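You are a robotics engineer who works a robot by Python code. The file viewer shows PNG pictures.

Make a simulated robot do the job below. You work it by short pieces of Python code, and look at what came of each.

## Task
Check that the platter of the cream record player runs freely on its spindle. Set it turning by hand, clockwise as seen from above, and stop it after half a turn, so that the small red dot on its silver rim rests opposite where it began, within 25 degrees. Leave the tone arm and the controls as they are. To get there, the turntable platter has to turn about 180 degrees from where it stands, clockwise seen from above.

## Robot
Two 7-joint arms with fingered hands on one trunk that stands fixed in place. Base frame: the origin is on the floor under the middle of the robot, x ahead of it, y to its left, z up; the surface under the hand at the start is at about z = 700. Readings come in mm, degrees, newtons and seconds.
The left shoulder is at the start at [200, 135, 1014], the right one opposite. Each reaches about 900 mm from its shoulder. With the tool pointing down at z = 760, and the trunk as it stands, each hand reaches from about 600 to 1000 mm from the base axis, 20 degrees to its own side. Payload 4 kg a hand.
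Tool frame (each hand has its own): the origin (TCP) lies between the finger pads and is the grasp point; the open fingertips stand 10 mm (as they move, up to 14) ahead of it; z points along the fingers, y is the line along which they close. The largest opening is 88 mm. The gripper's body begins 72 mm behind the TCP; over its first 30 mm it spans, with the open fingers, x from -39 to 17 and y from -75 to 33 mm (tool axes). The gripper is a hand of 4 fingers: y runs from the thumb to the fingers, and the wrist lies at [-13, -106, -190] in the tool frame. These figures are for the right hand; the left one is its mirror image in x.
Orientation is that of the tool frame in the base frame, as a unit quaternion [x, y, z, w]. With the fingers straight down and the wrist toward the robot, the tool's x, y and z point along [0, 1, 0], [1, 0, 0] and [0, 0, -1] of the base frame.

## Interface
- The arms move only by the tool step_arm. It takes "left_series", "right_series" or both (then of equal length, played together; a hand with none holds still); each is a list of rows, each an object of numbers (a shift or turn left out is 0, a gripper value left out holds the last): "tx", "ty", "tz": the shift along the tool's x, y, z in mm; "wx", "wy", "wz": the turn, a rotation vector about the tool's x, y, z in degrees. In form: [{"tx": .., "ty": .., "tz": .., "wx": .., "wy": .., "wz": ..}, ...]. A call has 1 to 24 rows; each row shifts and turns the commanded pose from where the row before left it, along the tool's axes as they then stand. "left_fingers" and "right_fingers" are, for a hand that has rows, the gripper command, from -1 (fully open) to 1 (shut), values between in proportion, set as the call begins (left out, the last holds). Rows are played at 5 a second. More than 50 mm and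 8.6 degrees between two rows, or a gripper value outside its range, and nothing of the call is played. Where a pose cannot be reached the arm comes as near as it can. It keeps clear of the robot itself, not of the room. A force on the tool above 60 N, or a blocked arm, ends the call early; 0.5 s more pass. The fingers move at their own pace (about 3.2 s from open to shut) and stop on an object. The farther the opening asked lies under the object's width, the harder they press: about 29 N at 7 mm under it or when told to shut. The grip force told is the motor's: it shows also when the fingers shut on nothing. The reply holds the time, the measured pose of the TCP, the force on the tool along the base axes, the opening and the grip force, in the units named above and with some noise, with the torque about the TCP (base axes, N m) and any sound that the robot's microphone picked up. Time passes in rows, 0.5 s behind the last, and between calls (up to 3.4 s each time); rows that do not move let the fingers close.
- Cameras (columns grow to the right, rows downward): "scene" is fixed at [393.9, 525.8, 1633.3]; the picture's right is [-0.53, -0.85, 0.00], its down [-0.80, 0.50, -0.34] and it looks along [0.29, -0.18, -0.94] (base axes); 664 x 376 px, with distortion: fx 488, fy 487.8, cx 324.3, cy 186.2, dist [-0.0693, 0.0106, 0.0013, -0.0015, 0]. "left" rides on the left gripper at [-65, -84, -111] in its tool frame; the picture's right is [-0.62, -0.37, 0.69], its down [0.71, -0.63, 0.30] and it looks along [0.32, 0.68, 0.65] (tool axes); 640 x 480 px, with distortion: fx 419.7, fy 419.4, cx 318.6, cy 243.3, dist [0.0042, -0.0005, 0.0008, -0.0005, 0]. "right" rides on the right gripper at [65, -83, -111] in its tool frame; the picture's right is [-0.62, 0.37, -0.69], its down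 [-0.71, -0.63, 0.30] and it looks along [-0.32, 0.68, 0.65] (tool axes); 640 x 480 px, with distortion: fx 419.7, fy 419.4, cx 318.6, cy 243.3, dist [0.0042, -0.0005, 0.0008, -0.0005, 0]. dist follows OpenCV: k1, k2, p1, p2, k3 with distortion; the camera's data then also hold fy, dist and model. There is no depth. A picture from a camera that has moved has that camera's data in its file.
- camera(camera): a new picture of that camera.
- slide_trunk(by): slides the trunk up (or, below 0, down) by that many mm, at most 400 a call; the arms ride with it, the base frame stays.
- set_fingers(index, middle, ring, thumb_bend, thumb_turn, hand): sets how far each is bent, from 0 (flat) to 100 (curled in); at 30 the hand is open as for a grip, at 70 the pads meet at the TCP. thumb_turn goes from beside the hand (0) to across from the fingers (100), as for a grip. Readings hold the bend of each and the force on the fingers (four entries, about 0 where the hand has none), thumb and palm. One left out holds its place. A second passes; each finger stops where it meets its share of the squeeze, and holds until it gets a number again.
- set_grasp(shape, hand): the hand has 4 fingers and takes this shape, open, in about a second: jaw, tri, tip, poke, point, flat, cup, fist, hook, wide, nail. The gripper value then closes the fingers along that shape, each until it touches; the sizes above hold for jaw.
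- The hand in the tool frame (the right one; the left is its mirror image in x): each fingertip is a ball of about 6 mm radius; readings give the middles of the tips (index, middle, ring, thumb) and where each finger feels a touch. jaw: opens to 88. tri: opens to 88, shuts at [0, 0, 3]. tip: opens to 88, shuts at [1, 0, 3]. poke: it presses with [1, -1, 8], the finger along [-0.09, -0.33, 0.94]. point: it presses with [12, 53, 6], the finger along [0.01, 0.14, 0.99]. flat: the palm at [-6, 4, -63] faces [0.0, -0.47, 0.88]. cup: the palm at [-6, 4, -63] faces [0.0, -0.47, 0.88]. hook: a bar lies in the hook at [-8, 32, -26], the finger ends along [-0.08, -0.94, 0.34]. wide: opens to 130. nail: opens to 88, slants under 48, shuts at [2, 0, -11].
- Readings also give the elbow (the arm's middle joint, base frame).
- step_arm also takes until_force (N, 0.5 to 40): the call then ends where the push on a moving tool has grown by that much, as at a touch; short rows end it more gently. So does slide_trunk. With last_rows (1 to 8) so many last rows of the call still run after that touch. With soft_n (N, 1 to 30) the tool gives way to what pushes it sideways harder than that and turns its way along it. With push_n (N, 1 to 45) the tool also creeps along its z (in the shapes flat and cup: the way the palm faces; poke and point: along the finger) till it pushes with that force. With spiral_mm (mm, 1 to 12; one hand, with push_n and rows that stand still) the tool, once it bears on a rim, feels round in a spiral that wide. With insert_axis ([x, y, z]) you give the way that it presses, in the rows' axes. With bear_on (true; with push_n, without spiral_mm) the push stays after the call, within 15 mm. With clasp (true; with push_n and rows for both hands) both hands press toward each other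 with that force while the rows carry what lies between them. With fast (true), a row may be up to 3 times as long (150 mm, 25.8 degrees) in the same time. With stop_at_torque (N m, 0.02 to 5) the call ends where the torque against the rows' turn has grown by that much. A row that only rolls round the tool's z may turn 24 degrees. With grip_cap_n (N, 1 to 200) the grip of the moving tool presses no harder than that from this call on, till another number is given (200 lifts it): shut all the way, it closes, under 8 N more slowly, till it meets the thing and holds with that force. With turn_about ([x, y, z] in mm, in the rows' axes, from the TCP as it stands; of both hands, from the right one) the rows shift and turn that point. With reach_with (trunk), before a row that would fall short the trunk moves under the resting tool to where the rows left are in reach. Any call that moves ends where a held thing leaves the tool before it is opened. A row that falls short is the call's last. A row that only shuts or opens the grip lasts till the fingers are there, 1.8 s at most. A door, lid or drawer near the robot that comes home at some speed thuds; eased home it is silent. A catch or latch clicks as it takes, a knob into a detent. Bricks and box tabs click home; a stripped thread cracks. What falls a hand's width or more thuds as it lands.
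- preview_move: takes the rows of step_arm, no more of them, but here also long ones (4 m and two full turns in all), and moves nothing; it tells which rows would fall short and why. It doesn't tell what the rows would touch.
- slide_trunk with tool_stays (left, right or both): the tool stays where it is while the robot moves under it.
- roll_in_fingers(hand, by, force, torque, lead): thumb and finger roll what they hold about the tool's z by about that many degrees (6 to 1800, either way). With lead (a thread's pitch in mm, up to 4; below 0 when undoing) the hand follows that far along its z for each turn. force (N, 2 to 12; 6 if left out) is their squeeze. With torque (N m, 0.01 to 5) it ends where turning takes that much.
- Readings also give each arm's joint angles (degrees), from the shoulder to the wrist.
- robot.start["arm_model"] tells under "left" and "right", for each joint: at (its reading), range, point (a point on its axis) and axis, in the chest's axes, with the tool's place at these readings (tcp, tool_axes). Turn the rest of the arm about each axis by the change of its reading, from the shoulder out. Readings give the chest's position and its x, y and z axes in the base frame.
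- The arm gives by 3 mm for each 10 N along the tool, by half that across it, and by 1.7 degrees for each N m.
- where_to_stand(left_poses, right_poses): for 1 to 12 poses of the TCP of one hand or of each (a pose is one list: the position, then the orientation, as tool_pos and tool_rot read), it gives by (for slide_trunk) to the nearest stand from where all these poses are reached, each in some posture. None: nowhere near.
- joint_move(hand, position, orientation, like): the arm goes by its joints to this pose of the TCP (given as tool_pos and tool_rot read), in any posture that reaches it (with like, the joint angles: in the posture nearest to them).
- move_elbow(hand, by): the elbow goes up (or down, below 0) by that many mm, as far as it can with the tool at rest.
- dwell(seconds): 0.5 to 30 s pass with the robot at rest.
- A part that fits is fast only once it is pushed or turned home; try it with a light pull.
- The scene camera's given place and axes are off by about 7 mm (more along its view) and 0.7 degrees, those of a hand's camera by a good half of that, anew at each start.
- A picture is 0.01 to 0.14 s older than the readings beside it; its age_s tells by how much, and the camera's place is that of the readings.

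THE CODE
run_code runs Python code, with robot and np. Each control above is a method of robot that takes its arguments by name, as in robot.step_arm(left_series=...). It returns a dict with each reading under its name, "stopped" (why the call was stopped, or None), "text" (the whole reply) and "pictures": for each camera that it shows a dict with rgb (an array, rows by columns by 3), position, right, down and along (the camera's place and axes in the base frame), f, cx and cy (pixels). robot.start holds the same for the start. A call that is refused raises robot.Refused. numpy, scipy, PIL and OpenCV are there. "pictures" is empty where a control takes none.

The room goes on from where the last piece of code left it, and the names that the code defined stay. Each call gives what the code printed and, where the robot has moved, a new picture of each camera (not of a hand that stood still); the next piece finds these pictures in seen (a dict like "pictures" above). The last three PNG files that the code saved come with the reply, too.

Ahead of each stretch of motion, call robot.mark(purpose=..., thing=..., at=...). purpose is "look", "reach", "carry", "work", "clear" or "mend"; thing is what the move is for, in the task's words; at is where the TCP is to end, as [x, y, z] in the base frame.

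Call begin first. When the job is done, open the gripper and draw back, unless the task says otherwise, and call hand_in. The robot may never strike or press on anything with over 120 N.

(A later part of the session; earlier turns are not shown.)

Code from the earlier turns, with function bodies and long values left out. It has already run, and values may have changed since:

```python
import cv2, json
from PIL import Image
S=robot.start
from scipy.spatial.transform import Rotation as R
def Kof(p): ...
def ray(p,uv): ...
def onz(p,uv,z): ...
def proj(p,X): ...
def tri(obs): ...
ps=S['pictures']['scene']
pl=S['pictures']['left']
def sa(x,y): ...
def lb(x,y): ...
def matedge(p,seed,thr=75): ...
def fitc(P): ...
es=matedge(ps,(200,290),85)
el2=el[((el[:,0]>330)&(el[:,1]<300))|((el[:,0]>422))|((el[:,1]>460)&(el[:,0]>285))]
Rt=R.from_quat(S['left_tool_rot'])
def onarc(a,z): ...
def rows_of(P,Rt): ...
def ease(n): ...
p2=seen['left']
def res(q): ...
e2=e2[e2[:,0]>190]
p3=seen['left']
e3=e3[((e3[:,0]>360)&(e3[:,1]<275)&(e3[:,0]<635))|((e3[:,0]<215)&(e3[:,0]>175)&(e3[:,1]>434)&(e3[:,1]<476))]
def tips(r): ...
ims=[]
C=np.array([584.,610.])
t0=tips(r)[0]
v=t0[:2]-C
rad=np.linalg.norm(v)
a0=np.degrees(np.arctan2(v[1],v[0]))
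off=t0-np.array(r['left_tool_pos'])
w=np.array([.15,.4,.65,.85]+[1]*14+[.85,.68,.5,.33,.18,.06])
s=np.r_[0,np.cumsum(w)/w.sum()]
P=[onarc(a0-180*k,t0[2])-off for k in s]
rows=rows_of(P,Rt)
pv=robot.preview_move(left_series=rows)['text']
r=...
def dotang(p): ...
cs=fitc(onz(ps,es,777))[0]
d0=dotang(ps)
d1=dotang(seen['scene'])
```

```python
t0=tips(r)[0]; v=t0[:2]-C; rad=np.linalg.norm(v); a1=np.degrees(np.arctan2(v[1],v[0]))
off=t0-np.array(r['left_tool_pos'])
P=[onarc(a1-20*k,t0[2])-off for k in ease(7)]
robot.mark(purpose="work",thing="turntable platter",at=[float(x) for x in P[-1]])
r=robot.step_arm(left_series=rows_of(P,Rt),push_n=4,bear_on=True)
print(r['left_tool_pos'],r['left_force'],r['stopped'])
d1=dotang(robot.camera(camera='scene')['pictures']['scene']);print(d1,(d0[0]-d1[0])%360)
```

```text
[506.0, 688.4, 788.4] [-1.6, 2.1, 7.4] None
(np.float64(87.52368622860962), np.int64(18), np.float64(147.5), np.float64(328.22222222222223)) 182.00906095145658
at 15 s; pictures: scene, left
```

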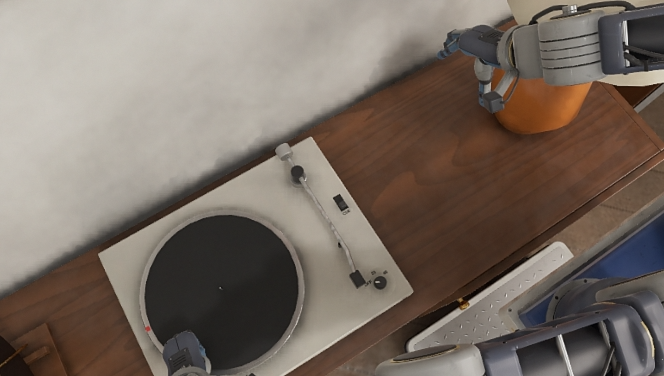

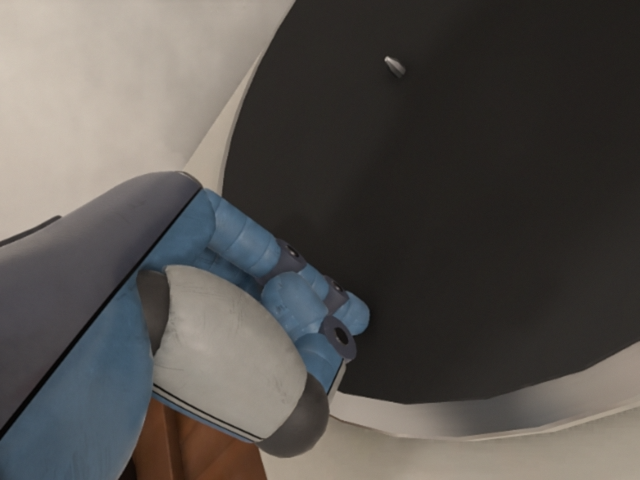

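```python
p0=np.array(r['left_tool_pos'])
D=[(0,0,0),(0,0,1),(0,0,2.5),(0,0,5),(0,0,12),(-2,-1,28),(-10,-5,54),(-25,-13,85),(-44,-24,114),(-61,-34,136),(-71,-39,147),(-75,-40,150)]
P=[p0+np.array(d) for d in D]
robot.mark(purpose="clear",thing="turntable platter",at=[float(x) for x in P[-1]])
r=robot.step_arm(left_series=rows_of(P,Rt))
print(r['left_tool_pos'],r['left_force'],r['stopped'])
c=robot.camera(camera='scene');d1=dotang(c['pictures']['scene']);print(r['clock'],(d0[0]-d1[0])%360)
if abs((d0[0]-d1[0])%360-180)<8:
    r=robot.set_grasp(shape="jaw",hand="left")
    c=robot.camera(camera='scene');d1=dotang(c['pictures']['scene']);print(r['clock'],(d0[0]-d1[0])%360,r['left_finger_gap'])
```

```text
[431.8, 647.2, 933.7] [0.0, -0.6, -0.5] None
17.5 181.97995605717688
18.4 181.97995605717688 79.9
at 19 s; pictures: scene, left
```

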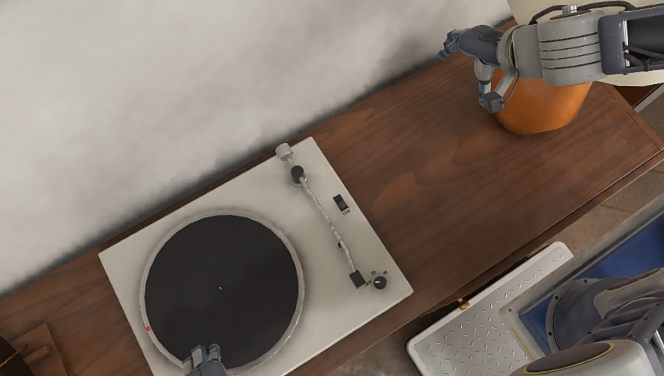

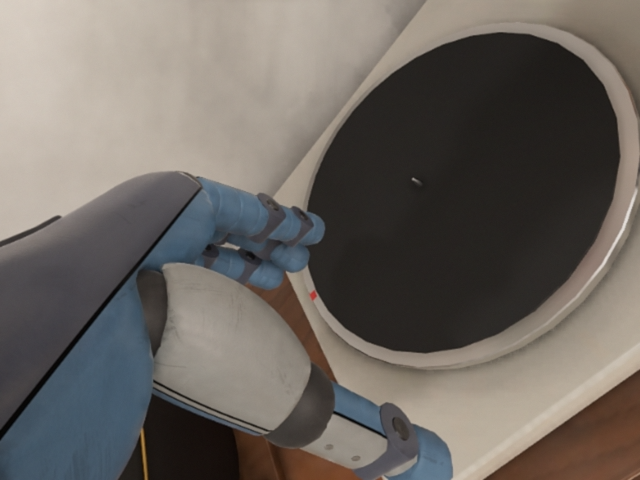

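Request:
hand_in()

```text
Handed in.
```

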